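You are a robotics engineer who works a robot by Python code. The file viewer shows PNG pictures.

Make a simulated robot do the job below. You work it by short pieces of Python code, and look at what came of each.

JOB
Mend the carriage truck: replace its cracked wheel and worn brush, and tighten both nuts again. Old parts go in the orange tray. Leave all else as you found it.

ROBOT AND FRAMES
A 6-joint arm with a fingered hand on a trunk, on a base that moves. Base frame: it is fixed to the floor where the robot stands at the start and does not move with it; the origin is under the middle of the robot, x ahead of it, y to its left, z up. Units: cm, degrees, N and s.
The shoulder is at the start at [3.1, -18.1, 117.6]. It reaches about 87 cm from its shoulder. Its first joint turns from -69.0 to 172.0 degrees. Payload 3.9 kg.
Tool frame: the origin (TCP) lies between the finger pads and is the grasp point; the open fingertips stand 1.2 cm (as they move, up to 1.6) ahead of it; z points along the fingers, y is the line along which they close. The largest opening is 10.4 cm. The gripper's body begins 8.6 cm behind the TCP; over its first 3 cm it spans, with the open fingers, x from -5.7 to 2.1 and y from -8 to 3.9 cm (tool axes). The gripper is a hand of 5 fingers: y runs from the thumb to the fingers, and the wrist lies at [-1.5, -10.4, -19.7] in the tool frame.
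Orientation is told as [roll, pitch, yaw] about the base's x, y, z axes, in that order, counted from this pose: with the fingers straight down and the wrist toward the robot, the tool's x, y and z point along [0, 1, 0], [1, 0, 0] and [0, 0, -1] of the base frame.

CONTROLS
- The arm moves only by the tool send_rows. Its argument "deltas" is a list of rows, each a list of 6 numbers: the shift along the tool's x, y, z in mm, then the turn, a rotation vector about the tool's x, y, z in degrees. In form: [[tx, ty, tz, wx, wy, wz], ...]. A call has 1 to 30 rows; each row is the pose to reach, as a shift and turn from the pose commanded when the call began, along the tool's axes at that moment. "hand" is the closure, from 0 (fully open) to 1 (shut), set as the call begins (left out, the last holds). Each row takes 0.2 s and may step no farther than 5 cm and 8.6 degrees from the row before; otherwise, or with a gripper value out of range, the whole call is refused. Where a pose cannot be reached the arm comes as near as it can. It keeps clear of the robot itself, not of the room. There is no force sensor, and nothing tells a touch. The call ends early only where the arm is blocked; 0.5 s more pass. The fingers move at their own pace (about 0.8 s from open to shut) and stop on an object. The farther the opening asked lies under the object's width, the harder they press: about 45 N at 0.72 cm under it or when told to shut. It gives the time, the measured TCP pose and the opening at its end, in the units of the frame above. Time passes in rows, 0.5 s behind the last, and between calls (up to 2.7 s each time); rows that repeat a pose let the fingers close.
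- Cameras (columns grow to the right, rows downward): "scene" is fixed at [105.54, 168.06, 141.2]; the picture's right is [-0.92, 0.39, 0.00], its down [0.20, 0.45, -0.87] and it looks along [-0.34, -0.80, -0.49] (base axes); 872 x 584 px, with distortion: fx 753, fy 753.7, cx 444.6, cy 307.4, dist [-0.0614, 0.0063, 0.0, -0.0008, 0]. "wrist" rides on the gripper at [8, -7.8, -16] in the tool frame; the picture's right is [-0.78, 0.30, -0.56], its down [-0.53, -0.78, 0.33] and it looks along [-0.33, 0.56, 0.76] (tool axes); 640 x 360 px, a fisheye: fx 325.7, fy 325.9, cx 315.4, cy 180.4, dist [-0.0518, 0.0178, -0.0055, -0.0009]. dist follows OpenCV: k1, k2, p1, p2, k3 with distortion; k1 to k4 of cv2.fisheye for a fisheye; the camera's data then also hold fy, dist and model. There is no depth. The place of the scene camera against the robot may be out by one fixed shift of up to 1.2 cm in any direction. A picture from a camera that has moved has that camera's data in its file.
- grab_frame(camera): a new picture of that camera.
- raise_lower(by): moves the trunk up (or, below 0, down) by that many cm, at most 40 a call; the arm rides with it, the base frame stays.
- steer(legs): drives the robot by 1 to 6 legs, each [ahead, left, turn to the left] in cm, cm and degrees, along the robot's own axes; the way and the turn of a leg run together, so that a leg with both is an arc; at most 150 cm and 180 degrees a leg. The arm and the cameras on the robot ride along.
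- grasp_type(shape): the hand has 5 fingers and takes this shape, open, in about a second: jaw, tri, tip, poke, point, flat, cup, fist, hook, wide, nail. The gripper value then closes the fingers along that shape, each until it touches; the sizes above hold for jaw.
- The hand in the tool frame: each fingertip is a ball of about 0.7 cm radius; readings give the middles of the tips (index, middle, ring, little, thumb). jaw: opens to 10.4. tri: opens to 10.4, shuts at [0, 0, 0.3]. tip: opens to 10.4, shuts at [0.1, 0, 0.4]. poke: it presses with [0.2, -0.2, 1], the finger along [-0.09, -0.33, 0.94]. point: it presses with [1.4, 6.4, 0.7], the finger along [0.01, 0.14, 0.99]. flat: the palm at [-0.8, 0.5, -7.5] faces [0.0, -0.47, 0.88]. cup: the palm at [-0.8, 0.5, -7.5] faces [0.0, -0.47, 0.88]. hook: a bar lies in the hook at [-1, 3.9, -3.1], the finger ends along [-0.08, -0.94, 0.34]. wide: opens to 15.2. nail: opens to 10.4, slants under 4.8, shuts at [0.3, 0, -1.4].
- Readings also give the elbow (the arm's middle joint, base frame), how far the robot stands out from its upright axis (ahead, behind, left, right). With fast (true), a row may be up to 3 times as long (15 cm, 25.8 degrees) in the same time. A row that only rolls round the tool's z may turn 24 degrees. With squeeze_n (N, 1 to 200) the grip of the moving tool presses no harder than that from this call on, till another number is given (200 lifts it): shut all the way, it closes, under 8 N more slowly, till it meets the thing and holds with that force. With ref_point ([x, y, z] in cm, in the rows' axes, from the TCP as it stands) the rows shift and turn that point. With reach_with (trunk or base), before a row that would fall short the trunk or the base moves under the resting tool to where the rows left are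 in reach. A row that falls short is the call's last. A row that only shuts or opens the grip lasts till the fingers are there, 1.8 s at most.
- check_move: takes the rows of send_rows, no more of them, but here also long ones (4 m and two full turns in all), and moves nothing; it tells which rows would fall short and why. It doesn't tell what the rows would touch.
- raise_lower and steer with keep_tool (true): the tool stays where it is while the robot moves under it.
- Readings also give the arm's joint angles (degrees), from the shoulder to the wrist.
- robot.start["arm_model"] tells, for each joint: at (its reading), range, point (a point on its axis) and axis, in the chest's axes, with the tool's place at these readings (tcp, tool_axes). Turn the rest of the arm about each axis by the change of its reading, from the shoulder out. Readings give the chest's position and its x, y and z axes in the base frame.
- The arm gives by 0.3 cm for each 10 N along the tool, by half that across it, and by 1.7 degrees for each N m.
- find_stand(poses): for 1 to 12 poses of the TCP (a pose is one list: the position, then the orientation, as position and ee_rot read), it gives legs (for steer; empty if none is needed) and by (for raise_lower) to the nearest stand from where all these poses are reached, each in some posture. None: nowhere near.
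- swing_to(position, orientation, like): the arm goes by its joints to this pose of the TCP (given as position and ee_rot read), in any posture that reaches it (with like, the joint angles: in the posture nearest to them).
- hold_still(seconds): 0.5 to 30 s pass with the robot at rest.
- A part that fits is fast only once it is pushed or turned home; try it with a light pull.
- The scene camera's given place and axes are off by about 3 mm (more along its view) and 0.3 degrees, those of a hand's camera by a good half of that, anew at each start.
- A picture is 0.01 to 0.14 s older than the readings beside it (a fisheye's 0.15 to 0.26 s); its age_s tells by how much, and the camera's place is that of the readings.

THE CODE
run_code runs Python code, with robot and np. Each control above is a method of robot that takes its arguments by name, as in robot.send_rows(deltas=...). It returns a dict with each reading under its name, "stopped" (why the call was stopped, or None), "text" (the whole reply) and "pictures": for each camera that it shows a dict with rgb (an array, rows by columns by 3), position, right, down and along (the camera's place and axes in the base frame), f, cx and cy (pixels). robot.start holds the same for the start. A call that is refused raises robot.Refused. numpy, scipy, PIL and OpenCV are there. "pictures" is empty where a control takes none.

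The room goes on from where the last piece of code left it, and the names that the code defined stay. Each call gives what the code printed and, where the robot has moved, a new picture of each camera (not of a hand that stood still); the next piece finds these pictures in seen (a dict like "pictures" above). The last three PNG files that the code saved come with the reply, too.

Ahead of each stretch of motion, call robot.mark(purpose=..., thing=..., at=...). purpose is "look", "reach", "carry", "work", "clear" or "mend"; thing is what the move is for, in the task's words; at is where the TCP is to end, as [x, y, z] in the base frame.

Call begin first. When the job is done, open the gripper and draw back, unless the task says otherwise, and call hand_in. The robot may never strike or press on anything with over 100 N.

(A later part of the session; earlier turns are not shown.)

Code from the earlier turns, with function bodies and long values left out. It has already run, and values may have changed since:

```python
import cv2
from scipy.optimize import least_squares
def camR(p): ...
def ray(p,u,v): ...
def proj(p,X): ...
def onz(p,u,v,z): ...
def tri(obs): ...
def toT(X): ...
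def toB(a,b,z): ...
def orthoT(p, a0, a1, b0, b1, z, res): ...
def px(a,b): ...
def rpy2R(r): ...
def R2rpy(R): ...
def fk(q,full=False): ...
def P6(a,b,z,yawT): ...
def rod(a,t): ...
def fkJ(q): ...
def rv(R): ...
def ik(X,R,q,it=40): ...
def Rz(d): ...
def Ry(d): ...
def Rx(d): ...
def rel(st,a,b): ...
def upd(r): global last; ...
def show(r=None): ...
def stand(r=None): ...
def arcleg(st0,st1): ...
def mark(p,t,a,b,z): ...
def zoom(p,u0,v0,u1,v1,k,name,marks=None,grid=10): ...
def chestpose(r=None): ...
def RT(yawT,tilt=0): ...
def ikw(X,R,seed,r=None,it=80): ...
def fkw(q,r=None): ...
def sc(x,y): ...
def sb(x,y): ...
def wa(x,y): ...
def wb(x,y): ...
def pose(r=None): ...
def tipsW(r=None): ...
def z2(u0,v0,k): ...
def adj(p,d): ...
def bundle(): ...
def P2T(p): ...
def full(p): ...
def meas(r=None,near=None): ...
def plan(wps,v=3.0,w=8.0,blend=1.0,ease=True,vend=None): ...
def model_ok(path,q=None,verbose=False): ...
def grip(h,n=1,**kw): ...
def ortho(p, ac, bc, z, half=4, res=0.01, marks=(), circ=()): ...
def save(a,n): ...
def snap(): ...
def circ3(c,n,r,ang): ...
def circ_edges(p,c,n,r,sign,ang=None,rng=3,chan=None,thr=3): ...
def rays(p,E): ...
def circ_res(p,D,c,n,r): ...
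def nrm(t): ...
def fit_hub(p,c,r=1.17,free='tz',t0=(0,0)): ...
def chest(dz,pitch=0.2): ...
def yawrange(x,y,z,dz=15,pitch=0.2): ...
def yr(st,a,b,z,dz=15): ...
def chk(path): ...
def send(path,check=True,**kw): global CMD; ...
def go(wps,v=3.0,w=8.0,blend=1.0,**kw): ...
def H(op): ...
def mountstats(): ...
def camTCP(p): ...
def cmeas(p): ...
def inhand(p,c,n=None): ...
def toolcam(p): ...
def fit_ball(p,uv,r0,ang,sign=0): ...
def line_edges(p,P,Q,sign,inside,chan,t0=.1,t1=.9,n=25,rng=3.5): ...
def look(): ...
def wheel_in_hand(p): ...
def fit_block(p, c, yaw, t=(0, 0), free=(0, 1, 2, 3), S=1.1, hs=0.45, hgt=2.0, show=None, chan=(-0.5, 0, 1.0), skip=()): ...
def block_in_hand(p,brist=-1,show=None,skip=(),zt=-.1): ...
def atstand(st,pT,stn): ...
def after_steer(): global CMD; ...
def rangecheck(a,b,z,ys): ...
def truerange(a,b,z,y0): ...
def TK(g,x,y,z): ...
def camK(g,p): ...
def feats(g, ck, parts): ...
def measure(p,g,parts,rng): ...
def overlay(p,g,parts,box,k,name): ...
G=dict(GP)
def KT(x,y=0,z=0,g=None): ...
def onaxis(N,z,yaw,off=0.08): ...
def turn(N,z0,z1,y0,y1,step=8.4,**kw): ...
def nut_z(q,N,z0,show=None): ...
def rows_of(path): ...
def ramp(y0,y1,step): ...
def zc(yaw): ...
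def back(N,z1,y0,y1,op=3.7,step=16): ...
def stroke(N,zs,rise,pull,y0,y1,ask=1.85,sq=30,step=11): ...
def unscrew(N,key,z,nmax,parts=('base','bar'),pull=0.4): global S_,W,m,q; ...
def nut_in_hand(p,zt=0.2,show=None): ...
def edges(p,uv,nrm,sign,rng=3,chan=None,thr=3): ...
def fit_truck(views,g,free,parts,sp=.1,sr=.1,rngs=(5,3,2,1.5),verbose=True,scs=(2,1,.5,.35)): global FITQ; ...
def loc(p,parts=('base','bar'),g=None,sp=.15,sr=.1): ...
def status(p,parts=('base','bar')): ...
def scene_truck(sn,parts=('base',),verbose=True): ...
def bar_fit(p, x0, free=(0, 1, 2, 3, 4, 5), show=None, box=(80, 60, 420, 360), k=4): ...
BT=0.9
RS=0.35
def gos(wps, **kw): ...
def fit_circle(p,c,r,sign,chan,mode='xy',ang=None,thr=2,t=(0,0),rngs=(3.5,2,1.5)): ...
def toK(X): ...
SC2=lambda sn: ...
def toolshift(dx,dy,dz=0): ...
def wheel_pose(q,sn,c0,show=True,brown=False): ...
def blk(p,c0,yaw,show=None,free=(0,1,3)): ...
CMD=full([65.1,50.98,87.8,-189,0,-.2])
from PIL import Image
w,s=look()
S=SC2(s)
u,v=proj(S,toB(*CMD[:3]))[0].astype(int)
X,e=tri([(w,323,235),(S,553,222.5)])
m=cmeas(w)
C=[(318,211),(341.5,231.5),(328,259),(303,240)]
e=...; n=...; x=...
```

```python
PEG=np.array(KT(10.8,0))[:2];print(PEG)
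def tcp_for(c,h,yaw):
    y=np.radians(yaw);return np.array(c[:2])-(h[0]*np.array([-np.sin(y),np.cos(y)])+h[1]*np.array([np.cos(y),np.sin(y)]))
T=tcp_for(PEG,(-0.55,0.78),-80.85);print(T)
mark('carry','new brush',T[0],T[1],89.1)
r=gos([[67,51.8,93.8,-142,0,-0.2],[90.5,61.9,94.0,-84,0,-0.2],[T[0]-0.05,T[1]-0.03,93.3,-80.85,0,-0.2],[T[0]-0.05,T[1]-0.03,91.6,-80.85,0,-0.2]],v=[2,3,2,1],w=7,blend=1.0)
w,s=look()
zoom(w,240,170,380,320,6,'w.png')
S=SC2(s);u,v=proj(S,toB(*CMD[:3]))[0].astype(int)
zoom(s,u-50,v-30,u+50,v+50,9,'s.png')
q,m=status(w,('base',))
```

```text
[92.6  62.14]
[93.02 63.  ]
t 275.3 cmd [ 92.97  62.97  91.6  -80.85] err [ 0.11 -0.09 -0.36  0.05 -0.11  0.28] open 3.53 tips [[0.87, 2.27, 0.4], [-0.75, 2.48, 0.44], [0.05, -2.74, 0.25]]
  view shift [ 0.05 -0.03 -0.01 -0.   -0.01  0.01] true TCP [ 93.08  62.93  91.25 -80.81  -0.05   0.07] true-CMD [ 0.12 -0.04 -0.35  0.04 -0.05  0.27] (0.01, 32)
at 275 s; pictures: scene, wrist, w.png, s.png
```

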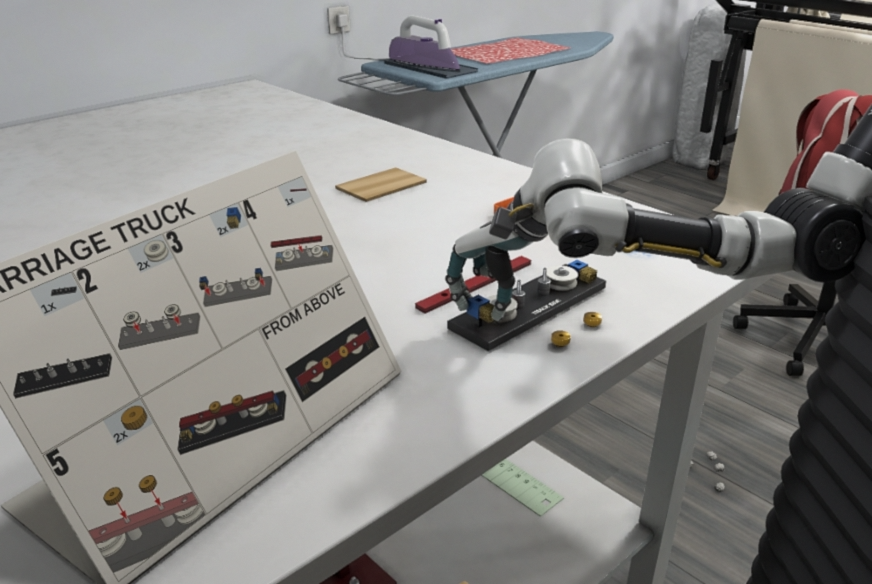

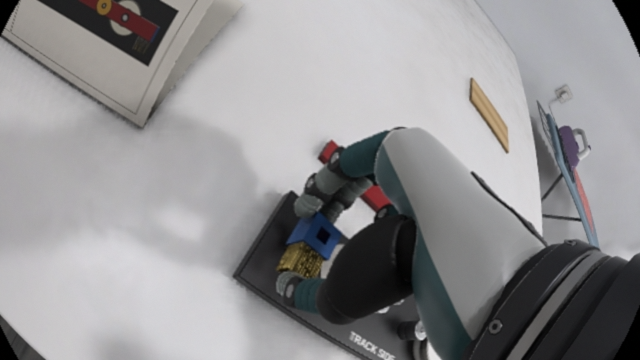

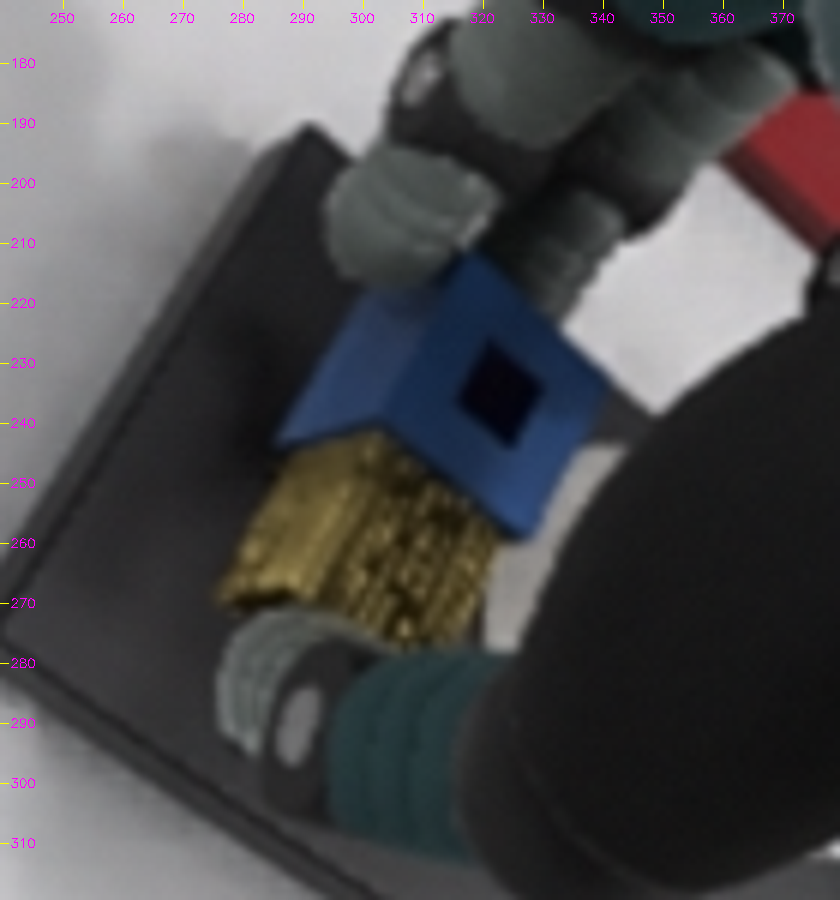

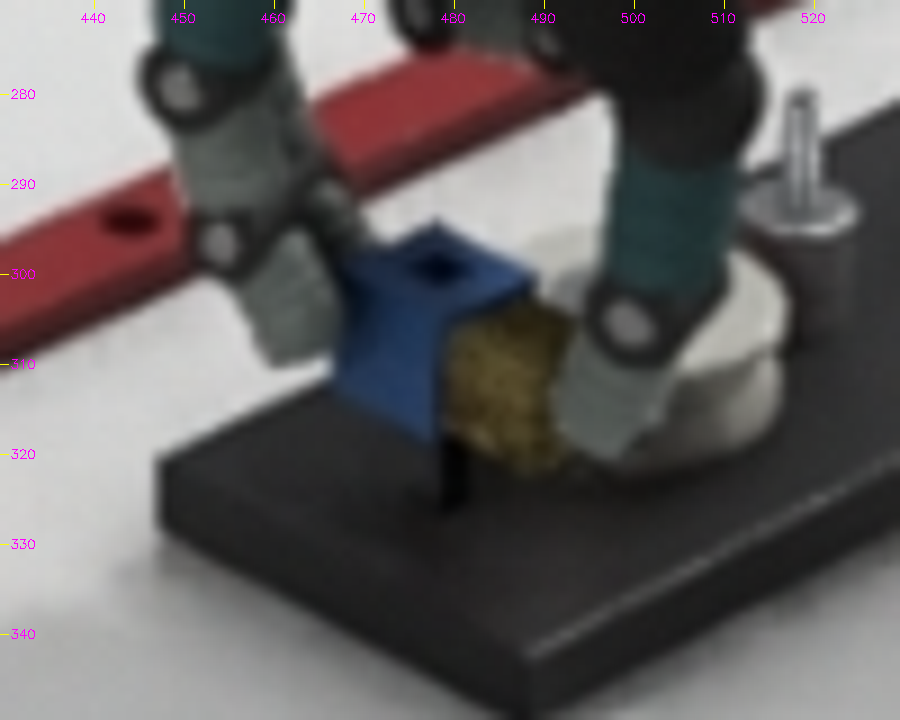

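```python
x,e,n=fit_block(q,toB(92.6,62.1,m[2]+0.1),90.6,free=(0,1,3),hs=.43,chan=(-1,0,1),show='b.png',skip=('b0','b1','b2','b3'));print(x,e,n,inhand(q,toB(*x[:3])),x[3]-m[3]-180)
X,e=tri([(q,322.7,235.2),(S,477.8,299.2)]);print(toT(X),e)
def boxpts(c,yaw,hs,z0,z1,n=8):
    R=Rz(yaw);out=[]
    sq=[(1,1),(-1,1),(-1,-1),(1,-1)]
    for i in range(4):
        a,b=np.array(sq[i])*hs,np.array(sq[(i+1)%4])*hs
        for t in np.linspace(0,1,n):
            for z in (z0,z1):
                p=R@np.r_[a+(b-a)*t,0];out.append(toB(c[0]+p[0],c[1]+p[1],z))
            p=R@np.r_[a,0];out.append(toB(c[0]+p[0],c[1]+p[1],z0+(z1-z0)*t))
    return np.array(out)
pts=np.vstack([boxpts(x,x[3],1.1,x[2]-2,x[2]),boxpts(PEG,0.65,.4,87.1,88.55,4)])
zoom(s,455,285,505,335,18,'s.png',marks=proj(S,pts))
zoom(w,270,200,350,280,11,'w.png',marks=proj(q,pts))
```

```text
[92.65 62.11 91.35 87.05  0.    0.  ] 0.4632052321185699 56 [-0.56  0.74 -0.1 ] -12.135089579428097
[92.63 62.06 91.28] [array([0., 0.]), array([-0. , -0.1])]
at 275 s; pictures: b.png, s.png, w.png
```

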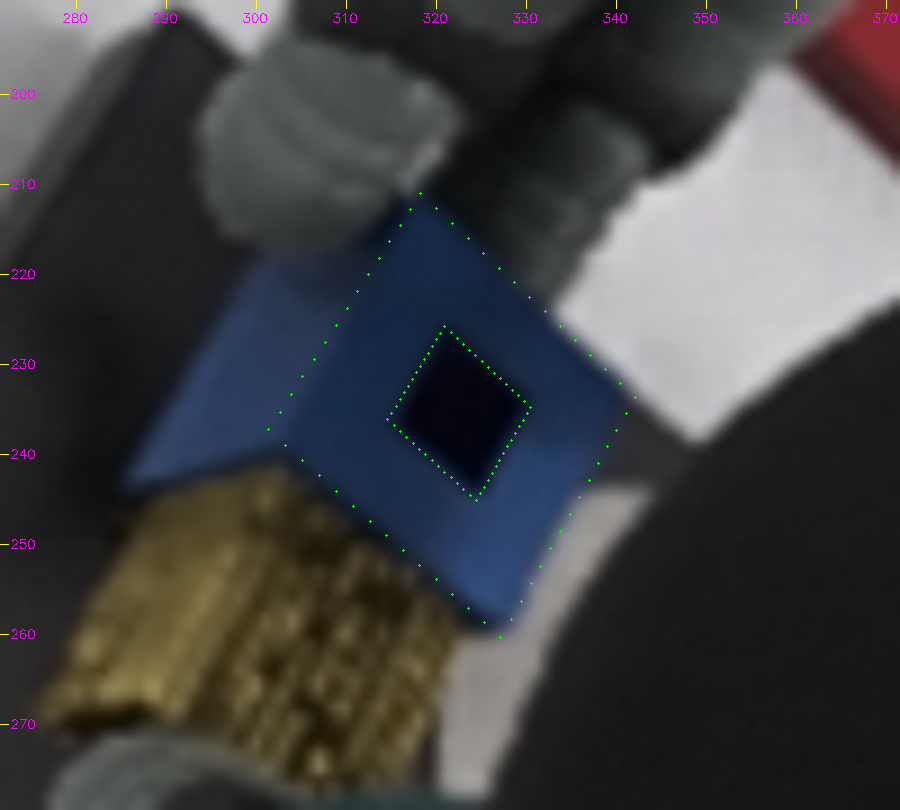

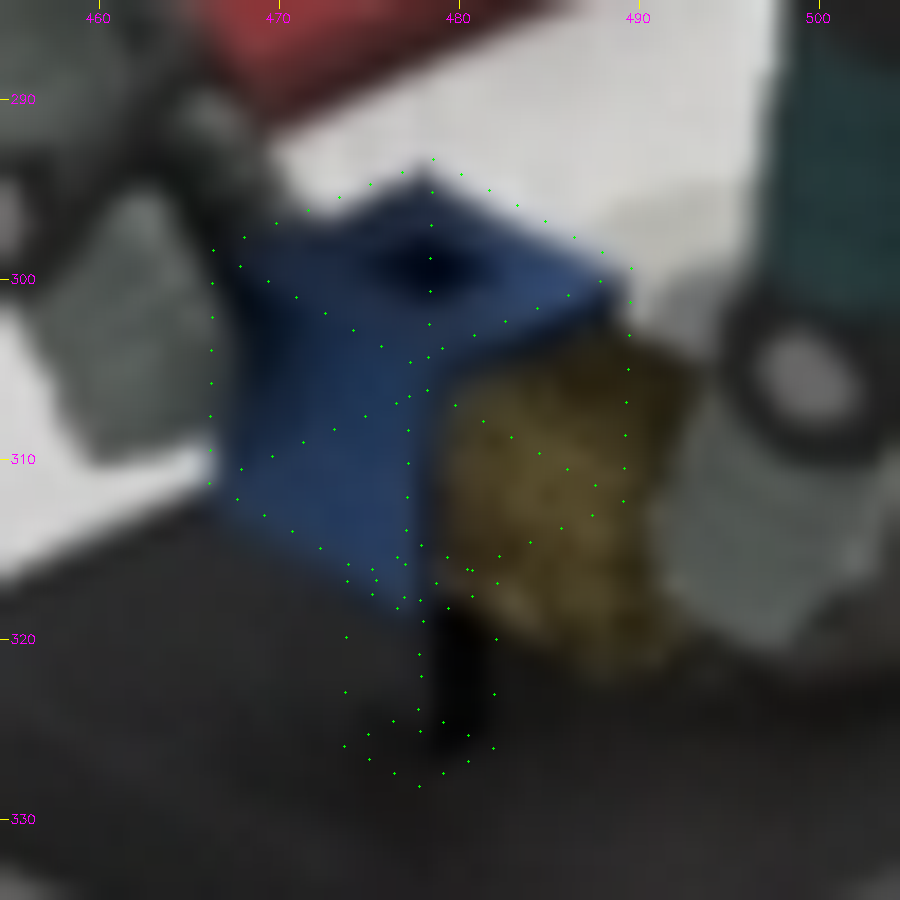

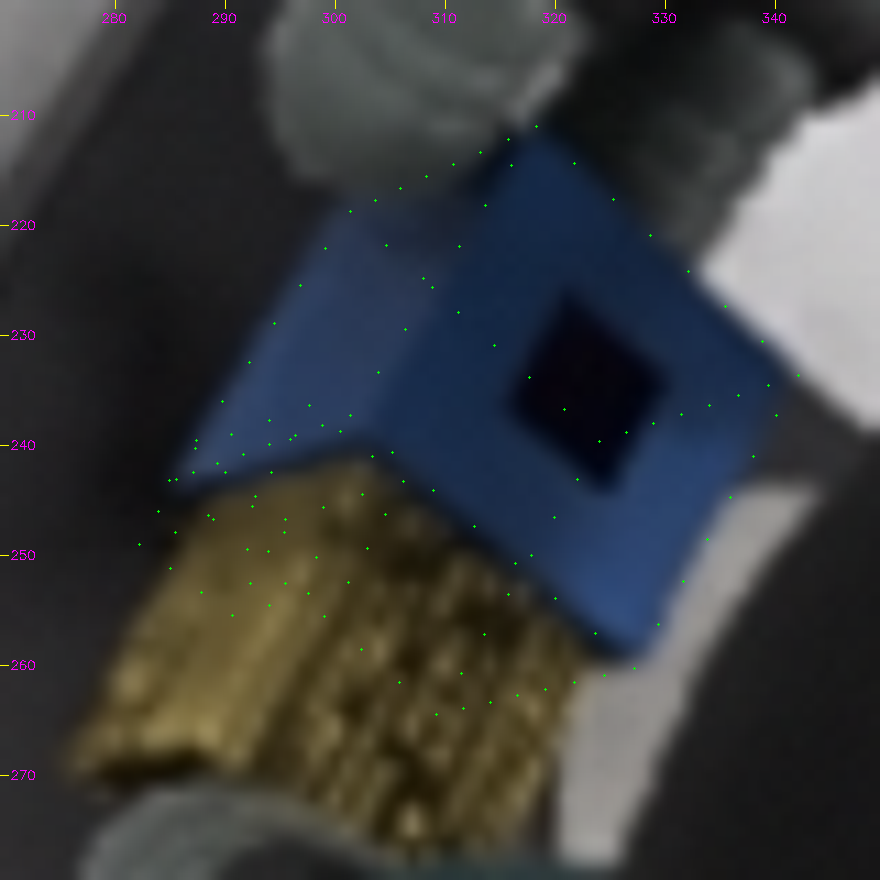

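```python
def bgeo(x,S_=1.08,hs=.44,hg=2.0):
    Rb=Rz(19.5)@Rx(x[4])@Ry(x[5])@Rz(x[3]);c=toB(*x[:3])
    return lambda i,j,k,h=False: c+Rb@np.array([i*(hs if h else S_),j*(hs if h else S_),-k*hg])
# block axes: +x bristles, +y left of it (yaw 90 -> -a)
obsW=[((-1,-1,0,0),(318.3,211)),((-1,1,0,0),(341,232)),((1,1,0,0),(327.5,259.5)),((1,-1,0,0),(302.5,240)),((1,-1,1,0),(285.5,244)),
      ((-1,-1,0,1),(321,226)),((-1,1,0,1),(330.3,234.3)),((1,1,0,1),(324.5,244.3)),((1,-1,0,1),(315.3,236))]
obsS=[((-1,1,0,0),(478,294)),((1,1,0,0),(488.8,300.3)),((1,-1,0,0),(478.3,304.6)),((1,-1,1,0),(477.8,319.3)),((-1,-1,1,0),(466.5,312)),((0,0,0,0),(478.2,299.3))]
def f(y):
    g=bgeo(y[:6],y[6],y[7],y[8]);return np.r_[np.concatenate([proj(q,g(*k))[0]-uv for k,uv in obsW]),np.concatenate([proj(S,g(*k))[0]-uv for k,uv in obsS])]
o=least_squares(f,[92.6,62.1,91.3,90,0,0,1.08,.44,2.0]);print(o.x,o.fun.round(1))
g=bgeo(o.x[:6],*o.x[6:]);print('bottom hole',toT(g(0,0,1)))
o2=least_squares(lambda y:f(np.r_[y[:4],0,0,y[4:]]),[92.6,62.1,91.3,90,1.08,.44,2.0]);print(o2.x,o2.fun.round(1))
# enhanced view of peg in the scene picture
a=s['rgb'][305:335,462:496].astype(float);a=np.clip(a*4,0,255).astype(np.uint8);im=np.array(Image.fromarray(a).resize((34*24,30*24),Image.BICUBIC))
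for u,v in proj(S,boxpts(PEG,0.65,.4,87.1,88.55,4)): cv2.circle(im,(int((u-462+.5)*24),int((v-305+.5)*24)),2,(0,255,0),-1)
Image.fromarray(im).save('s.png')
```

```text
[92.59 62.04 91.23 91.13 -1.95 -1.29  1.07  0.41  2.11] [-0.6  0.8  0.3  0.1  0.5 -0.2  0.  -0.9 -0.2 -0.2 -0.1  0.4 -0.2 -0.1  0.3  0.3 -0.   0.8 -0.3 -0.2  0.3 -0.5 -0.2  0.4 -0.7 -0.7 -0.7  0.4 -0.3
  0. ]
bottom hole [92.64 61.96 89.12]
[92.58 62.01 91.2  90.09  1.08  0.41  2.07] [-0.8  0.7  0.4  0.4  0.7 -0.2 -0.1 -1.5 -0.   0.4 -0.2  0.3 -0.2 -0.1  0.4  0.2 -0.1  0.5 -0.2 -0.1  0.4 -0.7 -0.5  0.4 -0.4 -0.8 -0.3  0.6 -0.4
  0.1]
at 275 s; pictures: s.png
```

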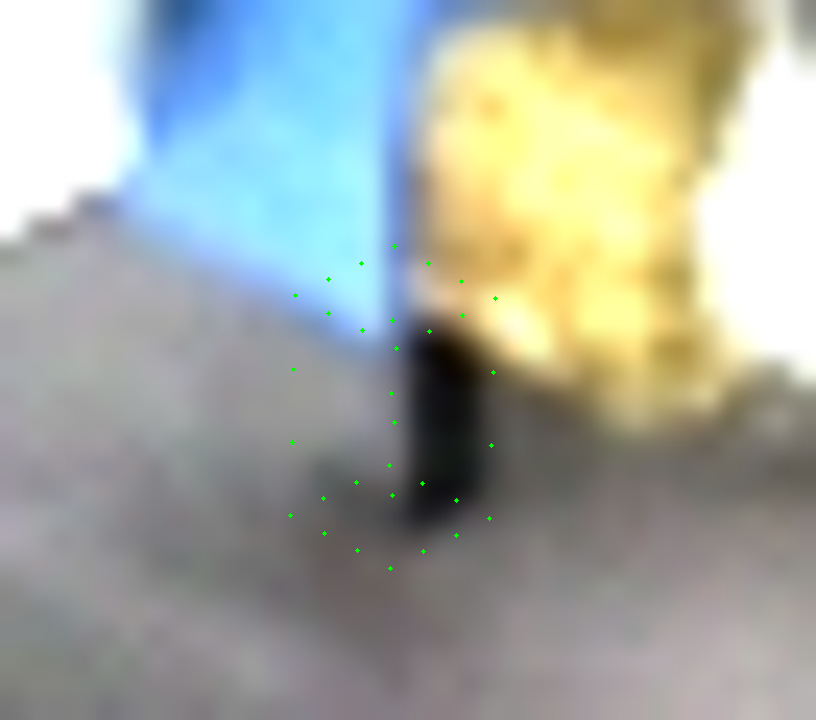

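```python
mark('work','new brush',92.93,63.06,89.3)
r=gos([CMD+[-0.04,0.09,-0.3,0,0,0],CMD+[-0.04,0.09,-1.1,0,0,0]],v=[0.25,0.22],blend=0.5)
w,s=look();S=SC2(s)
q,m=status(w,('base',))
zoom(w,270,200,350,280,11,'w.png',marks=[uv for k,uv in obsW])
zoom(s,455,285,505,335,18,'s.png')
```

```text
t 277.4 cmd [ 92.93  63.06  90.5  -80.85] err [ 0.1   0.16 -0.2   0.05 -0.11  0.28] open 3.31 tips [[0.88, 1.94, 0.37], [-0.99, 2.48, 0.36], [0.1, -2.62, 0.32]]
  view shift [ 0.07 -0.13  0.02 -0.02 -0.01  0.03] true TCP [ 93.09  63.17  90.28 -80.81  -0.1    0.03] true-CMD [ 0.17  0.11 -0.22  0.04 -0.1   0.23] (0.09, 26)
at 277 s; pictures: scene, wrist, w.png, s.png
```

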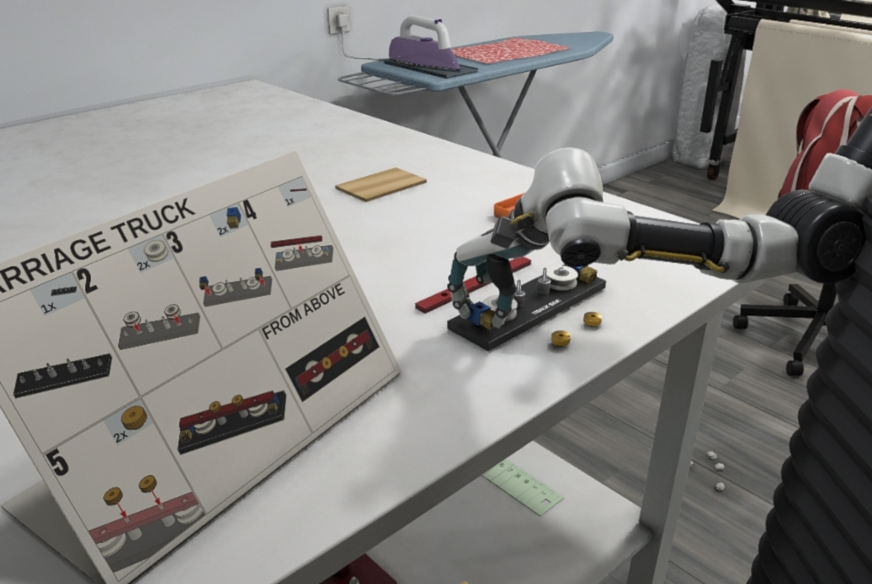

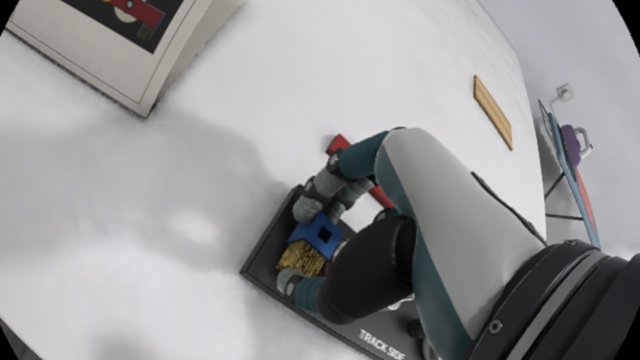

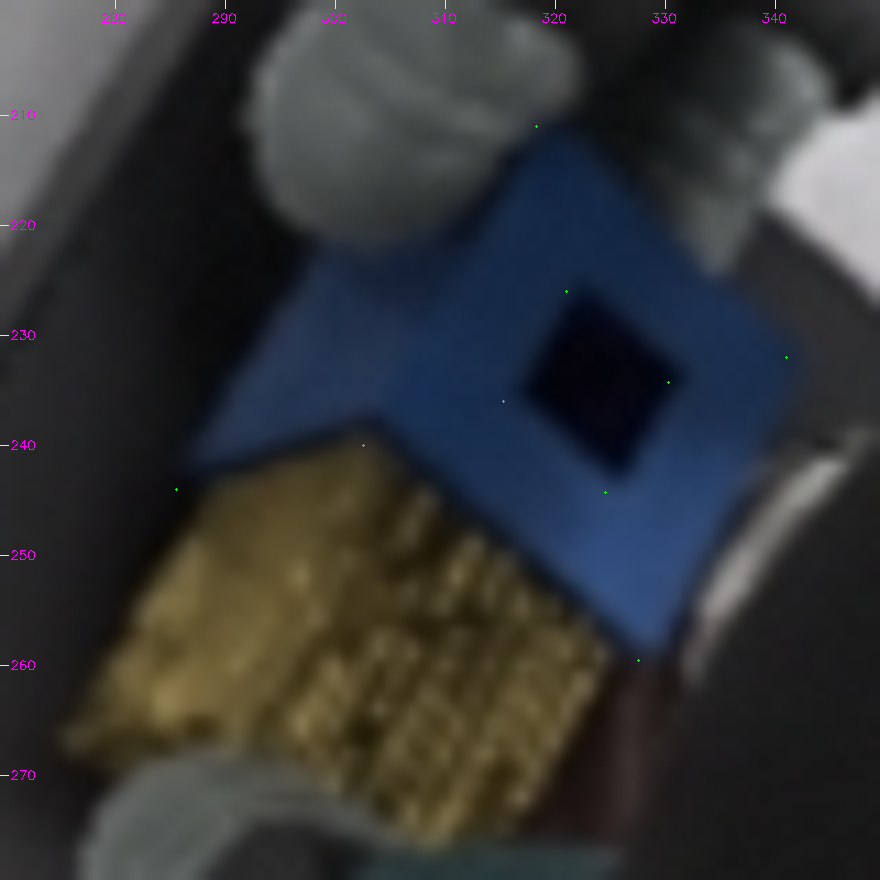

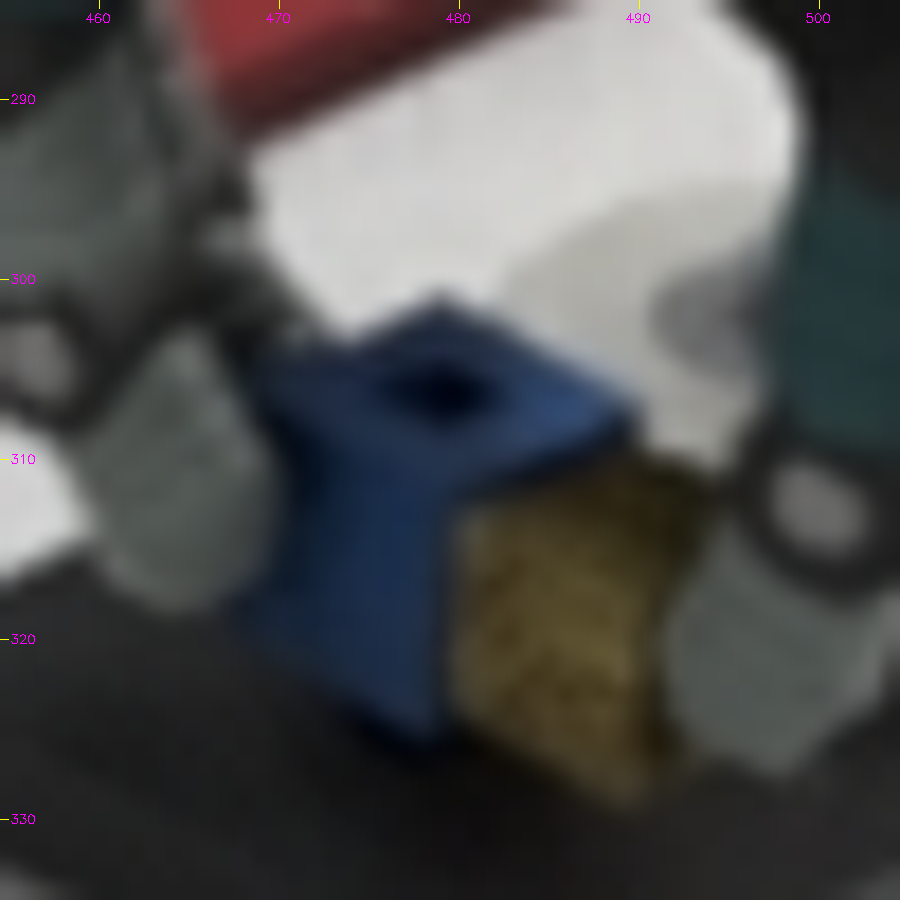

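```python
X,e=tri([(q,324.4,234.4),(S,479.1,306.3)]);print(toT(X),e)
r=gos([CMD+[-0.03,-0.07,-1.25,0,0,0]],v=0.25,blend=0.5)
w,s=look();S=SC2(s)
q,m=status(w,('base',))
zoom(w,270,200,350,280,11,'w.png',marks=[uv for k,uv in obsW])
zoom(s,455,290,505,340,18,'s.png')
```

```text
[92.47 62.12 90.17] [array([-0. ,  0.7]), array([-0.3, -0.2])]
t 279.6 cmd [ 92.9   62.99  89.25 -80.85] err [ 0.12 -0.02 -0.13  0.05 -0.11  0.28] open 3.44 tips [[0.92, 2.2, 0.33], [-0.99, 2.48, 0.36], [-0.02, -2.7, 0.2]]
  view shift [ 0.02 -0.12  0.03 -0.02 -0.    0.02] true TCP [ 93.    63.06  89.03 -80.78  -0.24   0.09] true-CMD [ 0.1   0.07 -0.22  0.07 -0.24  0.29] (0.09, 23)
at 280 s; pictures: scene, wrist, w.png, s.png
```

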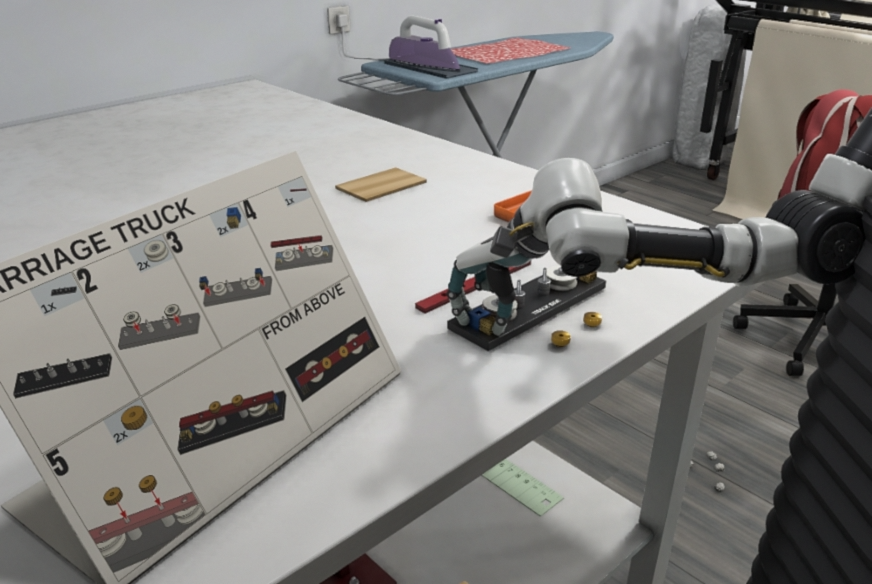

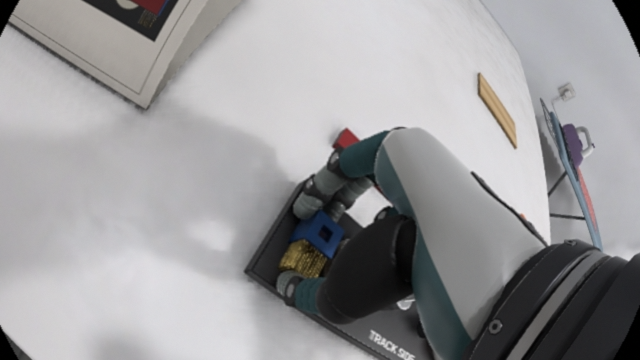

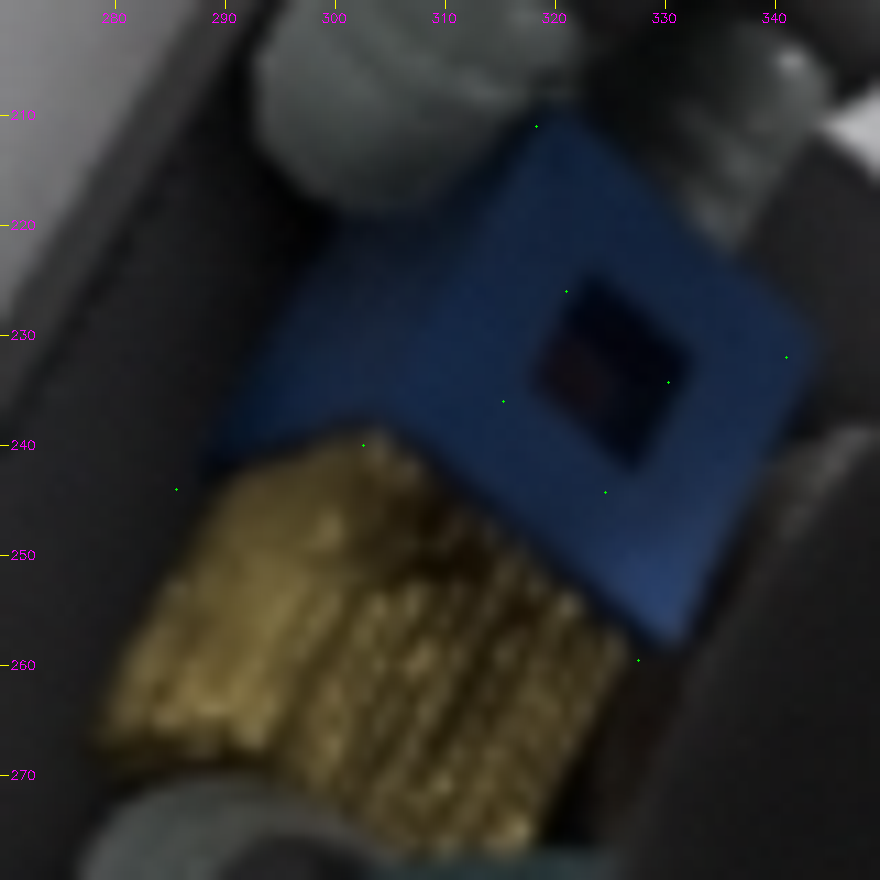

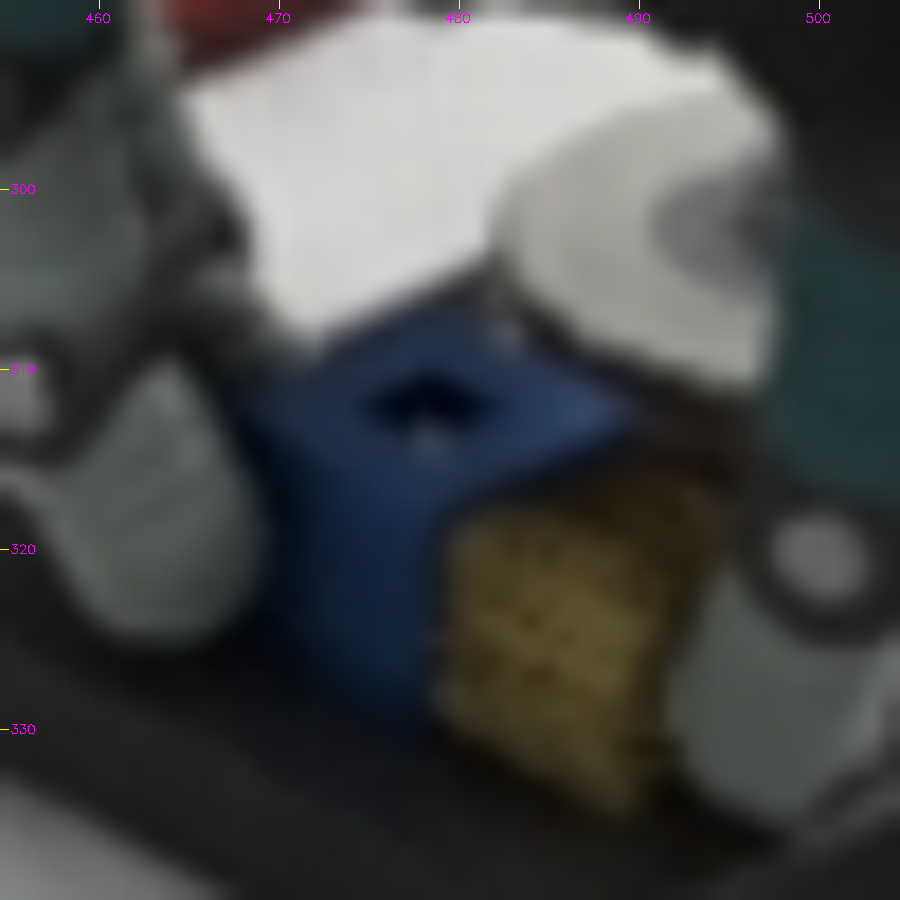

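```python
mark('clear','new brush',92.9,63,92.5)
p1=plan([CMD+[0,0,3.6,0,0,0]],v=1.6,blend=0.6)
r=send(np.vstack([[CMD]*2,p1[:-1]]),hand=H(5.6))
mark('reach','top bar',82.5,51.5,87.5)
r=gos([[91.5,61.5,94.0,-82,0,-0.2],[83,52.2,93,-89.4,0,-0.2],[82.5,51.5,90.5,-89.4,0,-0.2]],v=[2.5,3,1.5],hand=H(3.9))
w,s=look();S=SC2(s)
Image.fromarray(w['rgb']).resize((1280,720),Image.BICUBIC).save('w.png')
zoom(s,400,220,620,360,5,'s.png')
```

```text
t 281.8 cmd [ 92.9   62.99  92.44 -80.85] err [ 0.07  0.08 -0.3   0.05 -0.11  0.28] open 5.63 tips [[0.74, 3.47, 0.28], [-0.87, 3.56, 0.49], [0.0, -3.7, 0.36]]
t 284.1 cmd [ 82.5  51.5  90.5 -89.4] err [ 0.05  0.11 -0.45  0.5   0.2   0.4 ] open 3.92 tips [[0.92, 2.71, 0.37], [-0.88, 2.74, 0.39], [0.03, -2.75, 0.23]]
at 284 s; pictures: scene, wrist, w.png, s.png
```

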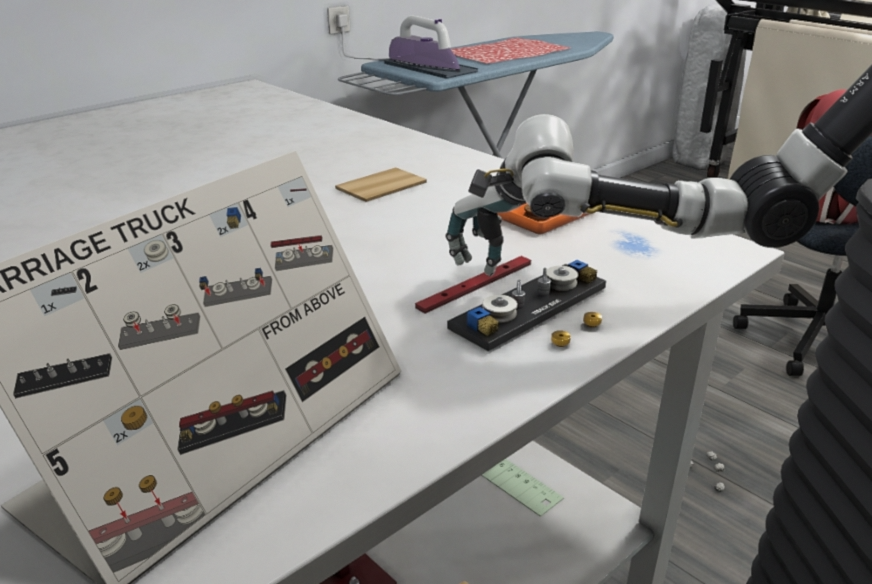

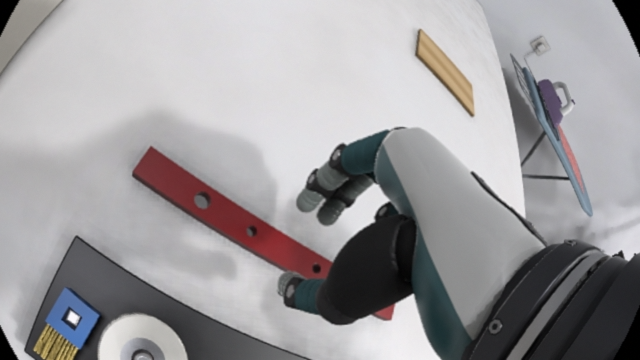

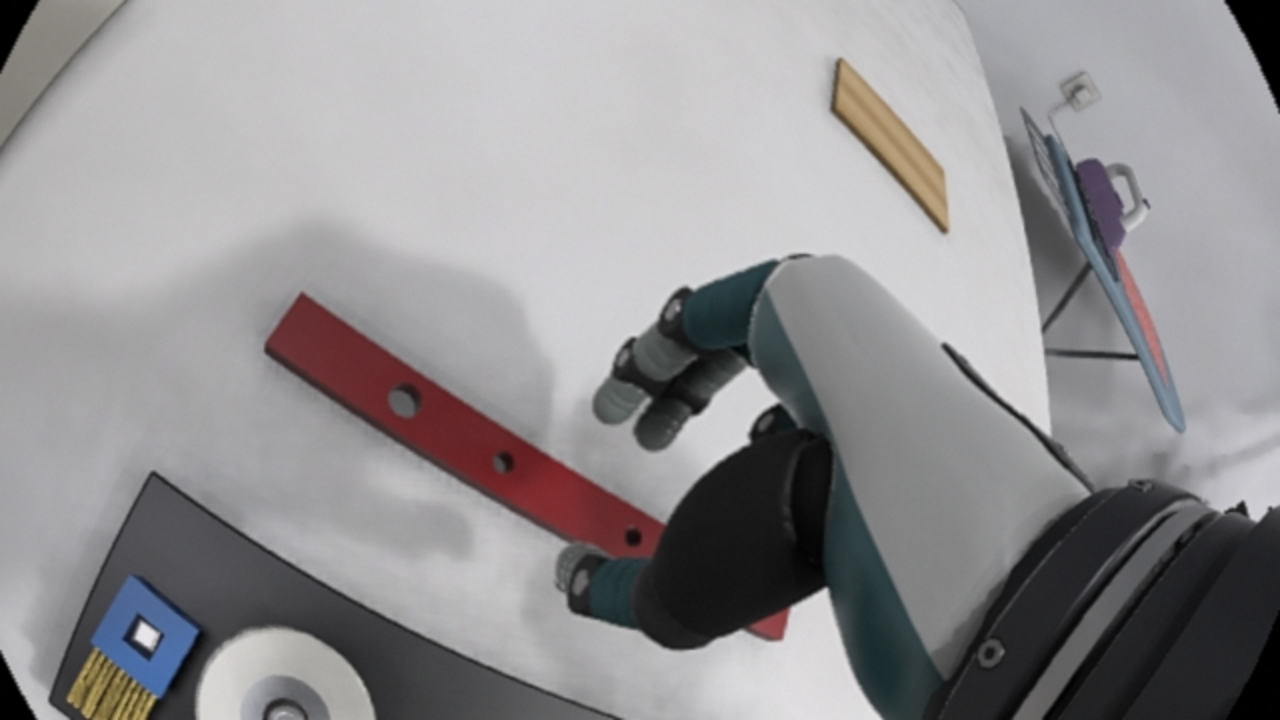

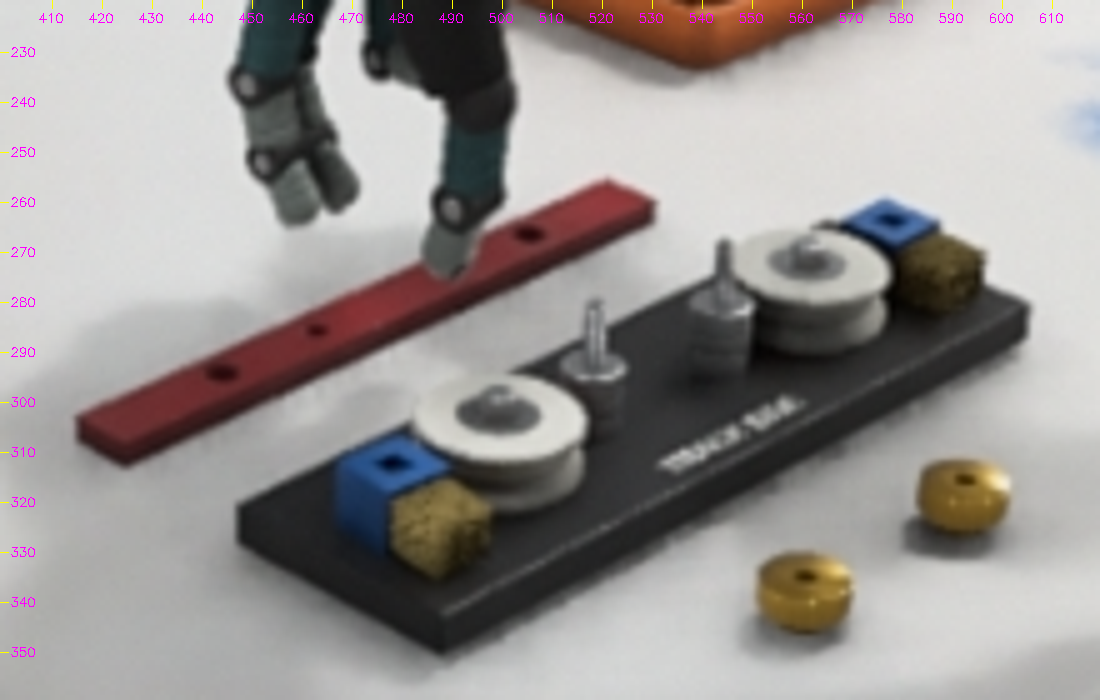

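```python
print(G,RS,BT)
q,m=status(w,('base',))
x=bar_fit(q,[82.5,51.5,86.77,0.6,0,0],free=(0,1,3),show='b.png',box=(110,120,420,340))
x2=bar_fit(w,[82.5,51.5,86.77,0.6,0,0],free=(0,1,3))
x3=bar_fit(q,[82.5,51.5,86.77,0.6,0,0],free=(0,1,2,3))
print(cmeas(w),meas())
def barpts(x):
    Rb=Rz(19.5)@Rx(x[4])@Ry(x[5])@Rz(x[3]);c=toB(*x[:3]);Lr,Wr=G['Lr'],G['Wr'];P=[]
    for t in np.linspace(-1,1,40): P+=[(t*Lr,-Wr,0),(t*Lr,Wr,0),(t*Lr,Wr,-BT)]
    for t in np.linspace(-1,1,6): P+=[(Lr,t*Wr,0),(Lr,t*Wr,-BT),(-Lr,t*Wr,0)]
    for cx in (6.7,2.8,-2.8,-6.7): P.append((cx,0,0))
    return (Rb@np.array(P).T).T+c
zoom(s,405,245,540,320,8,'s.png',marks=proj(S,barpts(x)))
```

```text
{'a0': 81.79713640312977, 'b0': 62.020992929705486, 'psi': 0.6478920770216975, 'zt': 85.9517554115032, 'zb': 87.11496429360308, 'Lb': 12.99366761516618, 'Wb': 3.9873692859348266, 'ob': 0.0, 'zr': 90.2303615195802, 'Lr': 11.596233194322872, 'Wr': 1.1150749155507753, 'ah': 6.692536630340681, 'rh': 0.5610815903649177, 'an': 2.8, 'zn': 91.6, 'rn': 0.317, 'zw': 89.0, 'rw': 2.38, 'hr': 0.8, 'oa': 0.0, 'oar': 0.0, 'obr': 0.0} 0.35 0.9
  view shift [ 0.22 -0.17  0.06 -0.01 -0.04  0.05] true TCP [ 82.74  51.7   90.08 -89.01   0.3    0.24] true-CMD [ 0.24  0.2  -0.42  0.39  0.3   0.44] (0.01, 43)
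  bar [82.54 51.35 86.77  0.54  0.    0.  ] med px 0.10 [0, 31, 5, 0, 3, 5, 0]
  bar [82.49 51.56 86.77  0.5   0.    0.  ] med px 0.07 [0, 31, 0, 3, 4, 6, 0]
  bar [82.47 51.12 86.08  0.53  0.    0.  ] med px 0.10 [0, 31, 9, 3, 5, 5, 0]
[ 82.51  51.89  90.02 -89.06   0.33   0.27] [ 82.55  51.61  90.05 -88.9    0.2    0.2 ]
at 284 s; pictures: b.png, s.png
```

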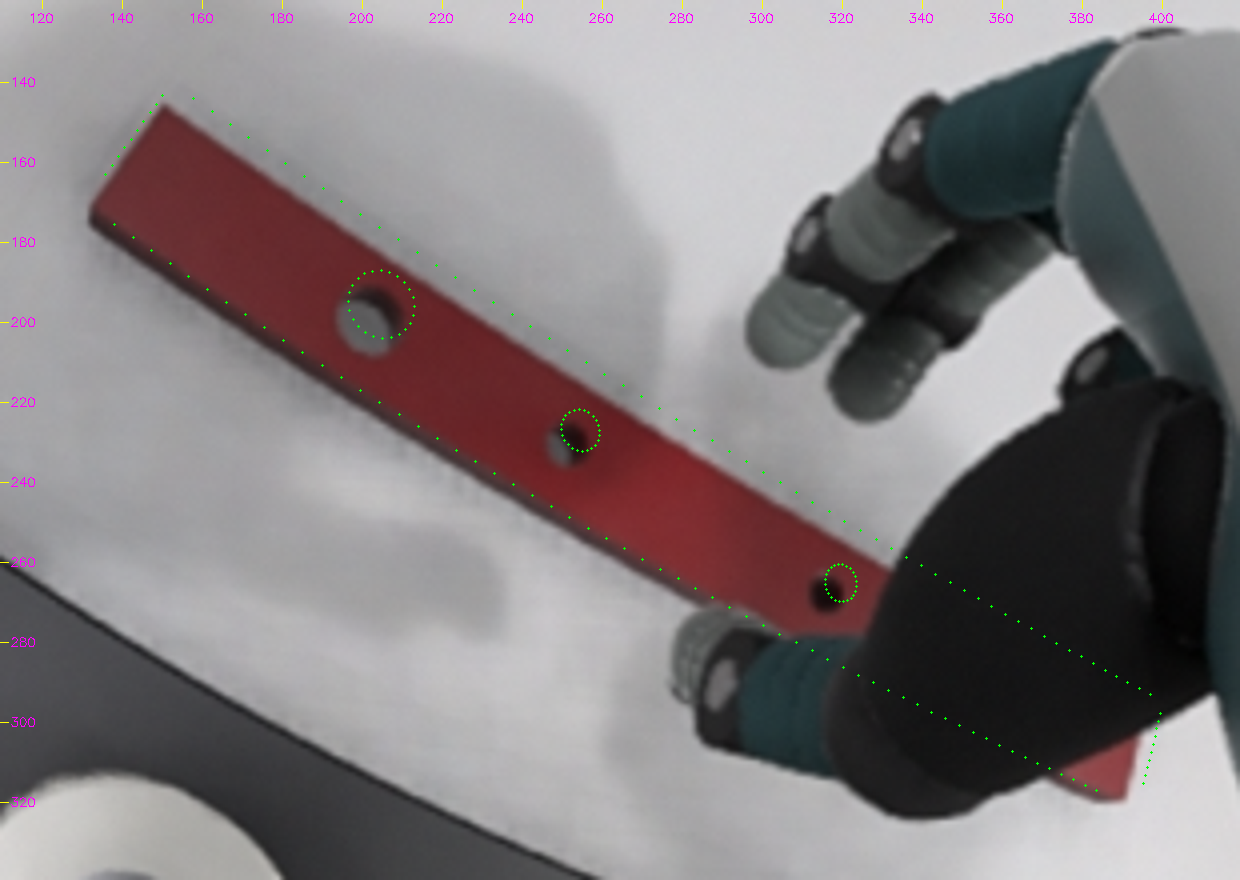

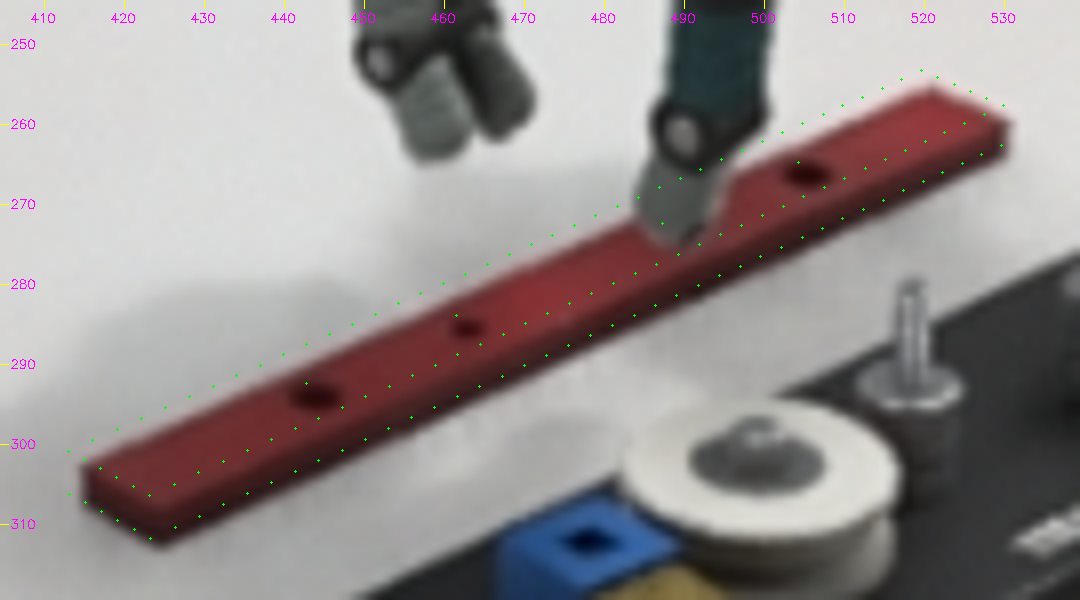

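```python
x=bar_fit(q,[82.6,51.72,86.77,0.6,0,0],free=(0,1,3))
x3=bar_fit(q,x,free=(0,1,2,3),show='b.png',box=(110,120,420,340))
x4=bar_fit(q,x3)
zoom(s,405,245,540,320,8,'s.png',marks=proj(S,barpts(x3)))
print('in hand',inhand(q,toB(*x3[:3])))
for (uw,vw),(us,vs) in (((201.5,200),(443.7,294)),((251.5,231.3),(462.7,285.6))):
    X,e=tri([(q,uw,vw),(S,us,vs)]);print(toT(X),e)
```

```text
bar [82.6  51.63 86.77  1.74  0.    0.  ] med px 0.46 [20, 2, 5, 2, 18, 24, 0]
  bar [82.47 51.43 86.09  0.94  0.    0.  ] med px 0.31 [27, 0, 10, 5, 24, 24, 0]
  bar [82.47 51.44 86.09  0.71  5.54 -0.08] med px 0.25 [28, 0, 10, 4, 24, 24, 0]
in hand [-0.26  0.28  3.99]
[89.29 51.72 86.66] [array([-0.1, -0.6]), array([0.3, 0. ])]
[85.39 51.69 86.65] [array([-0.1, -0.3]), array([ 0.1, -0.1])]
at 284 s; pictures: b.png, s.png
```

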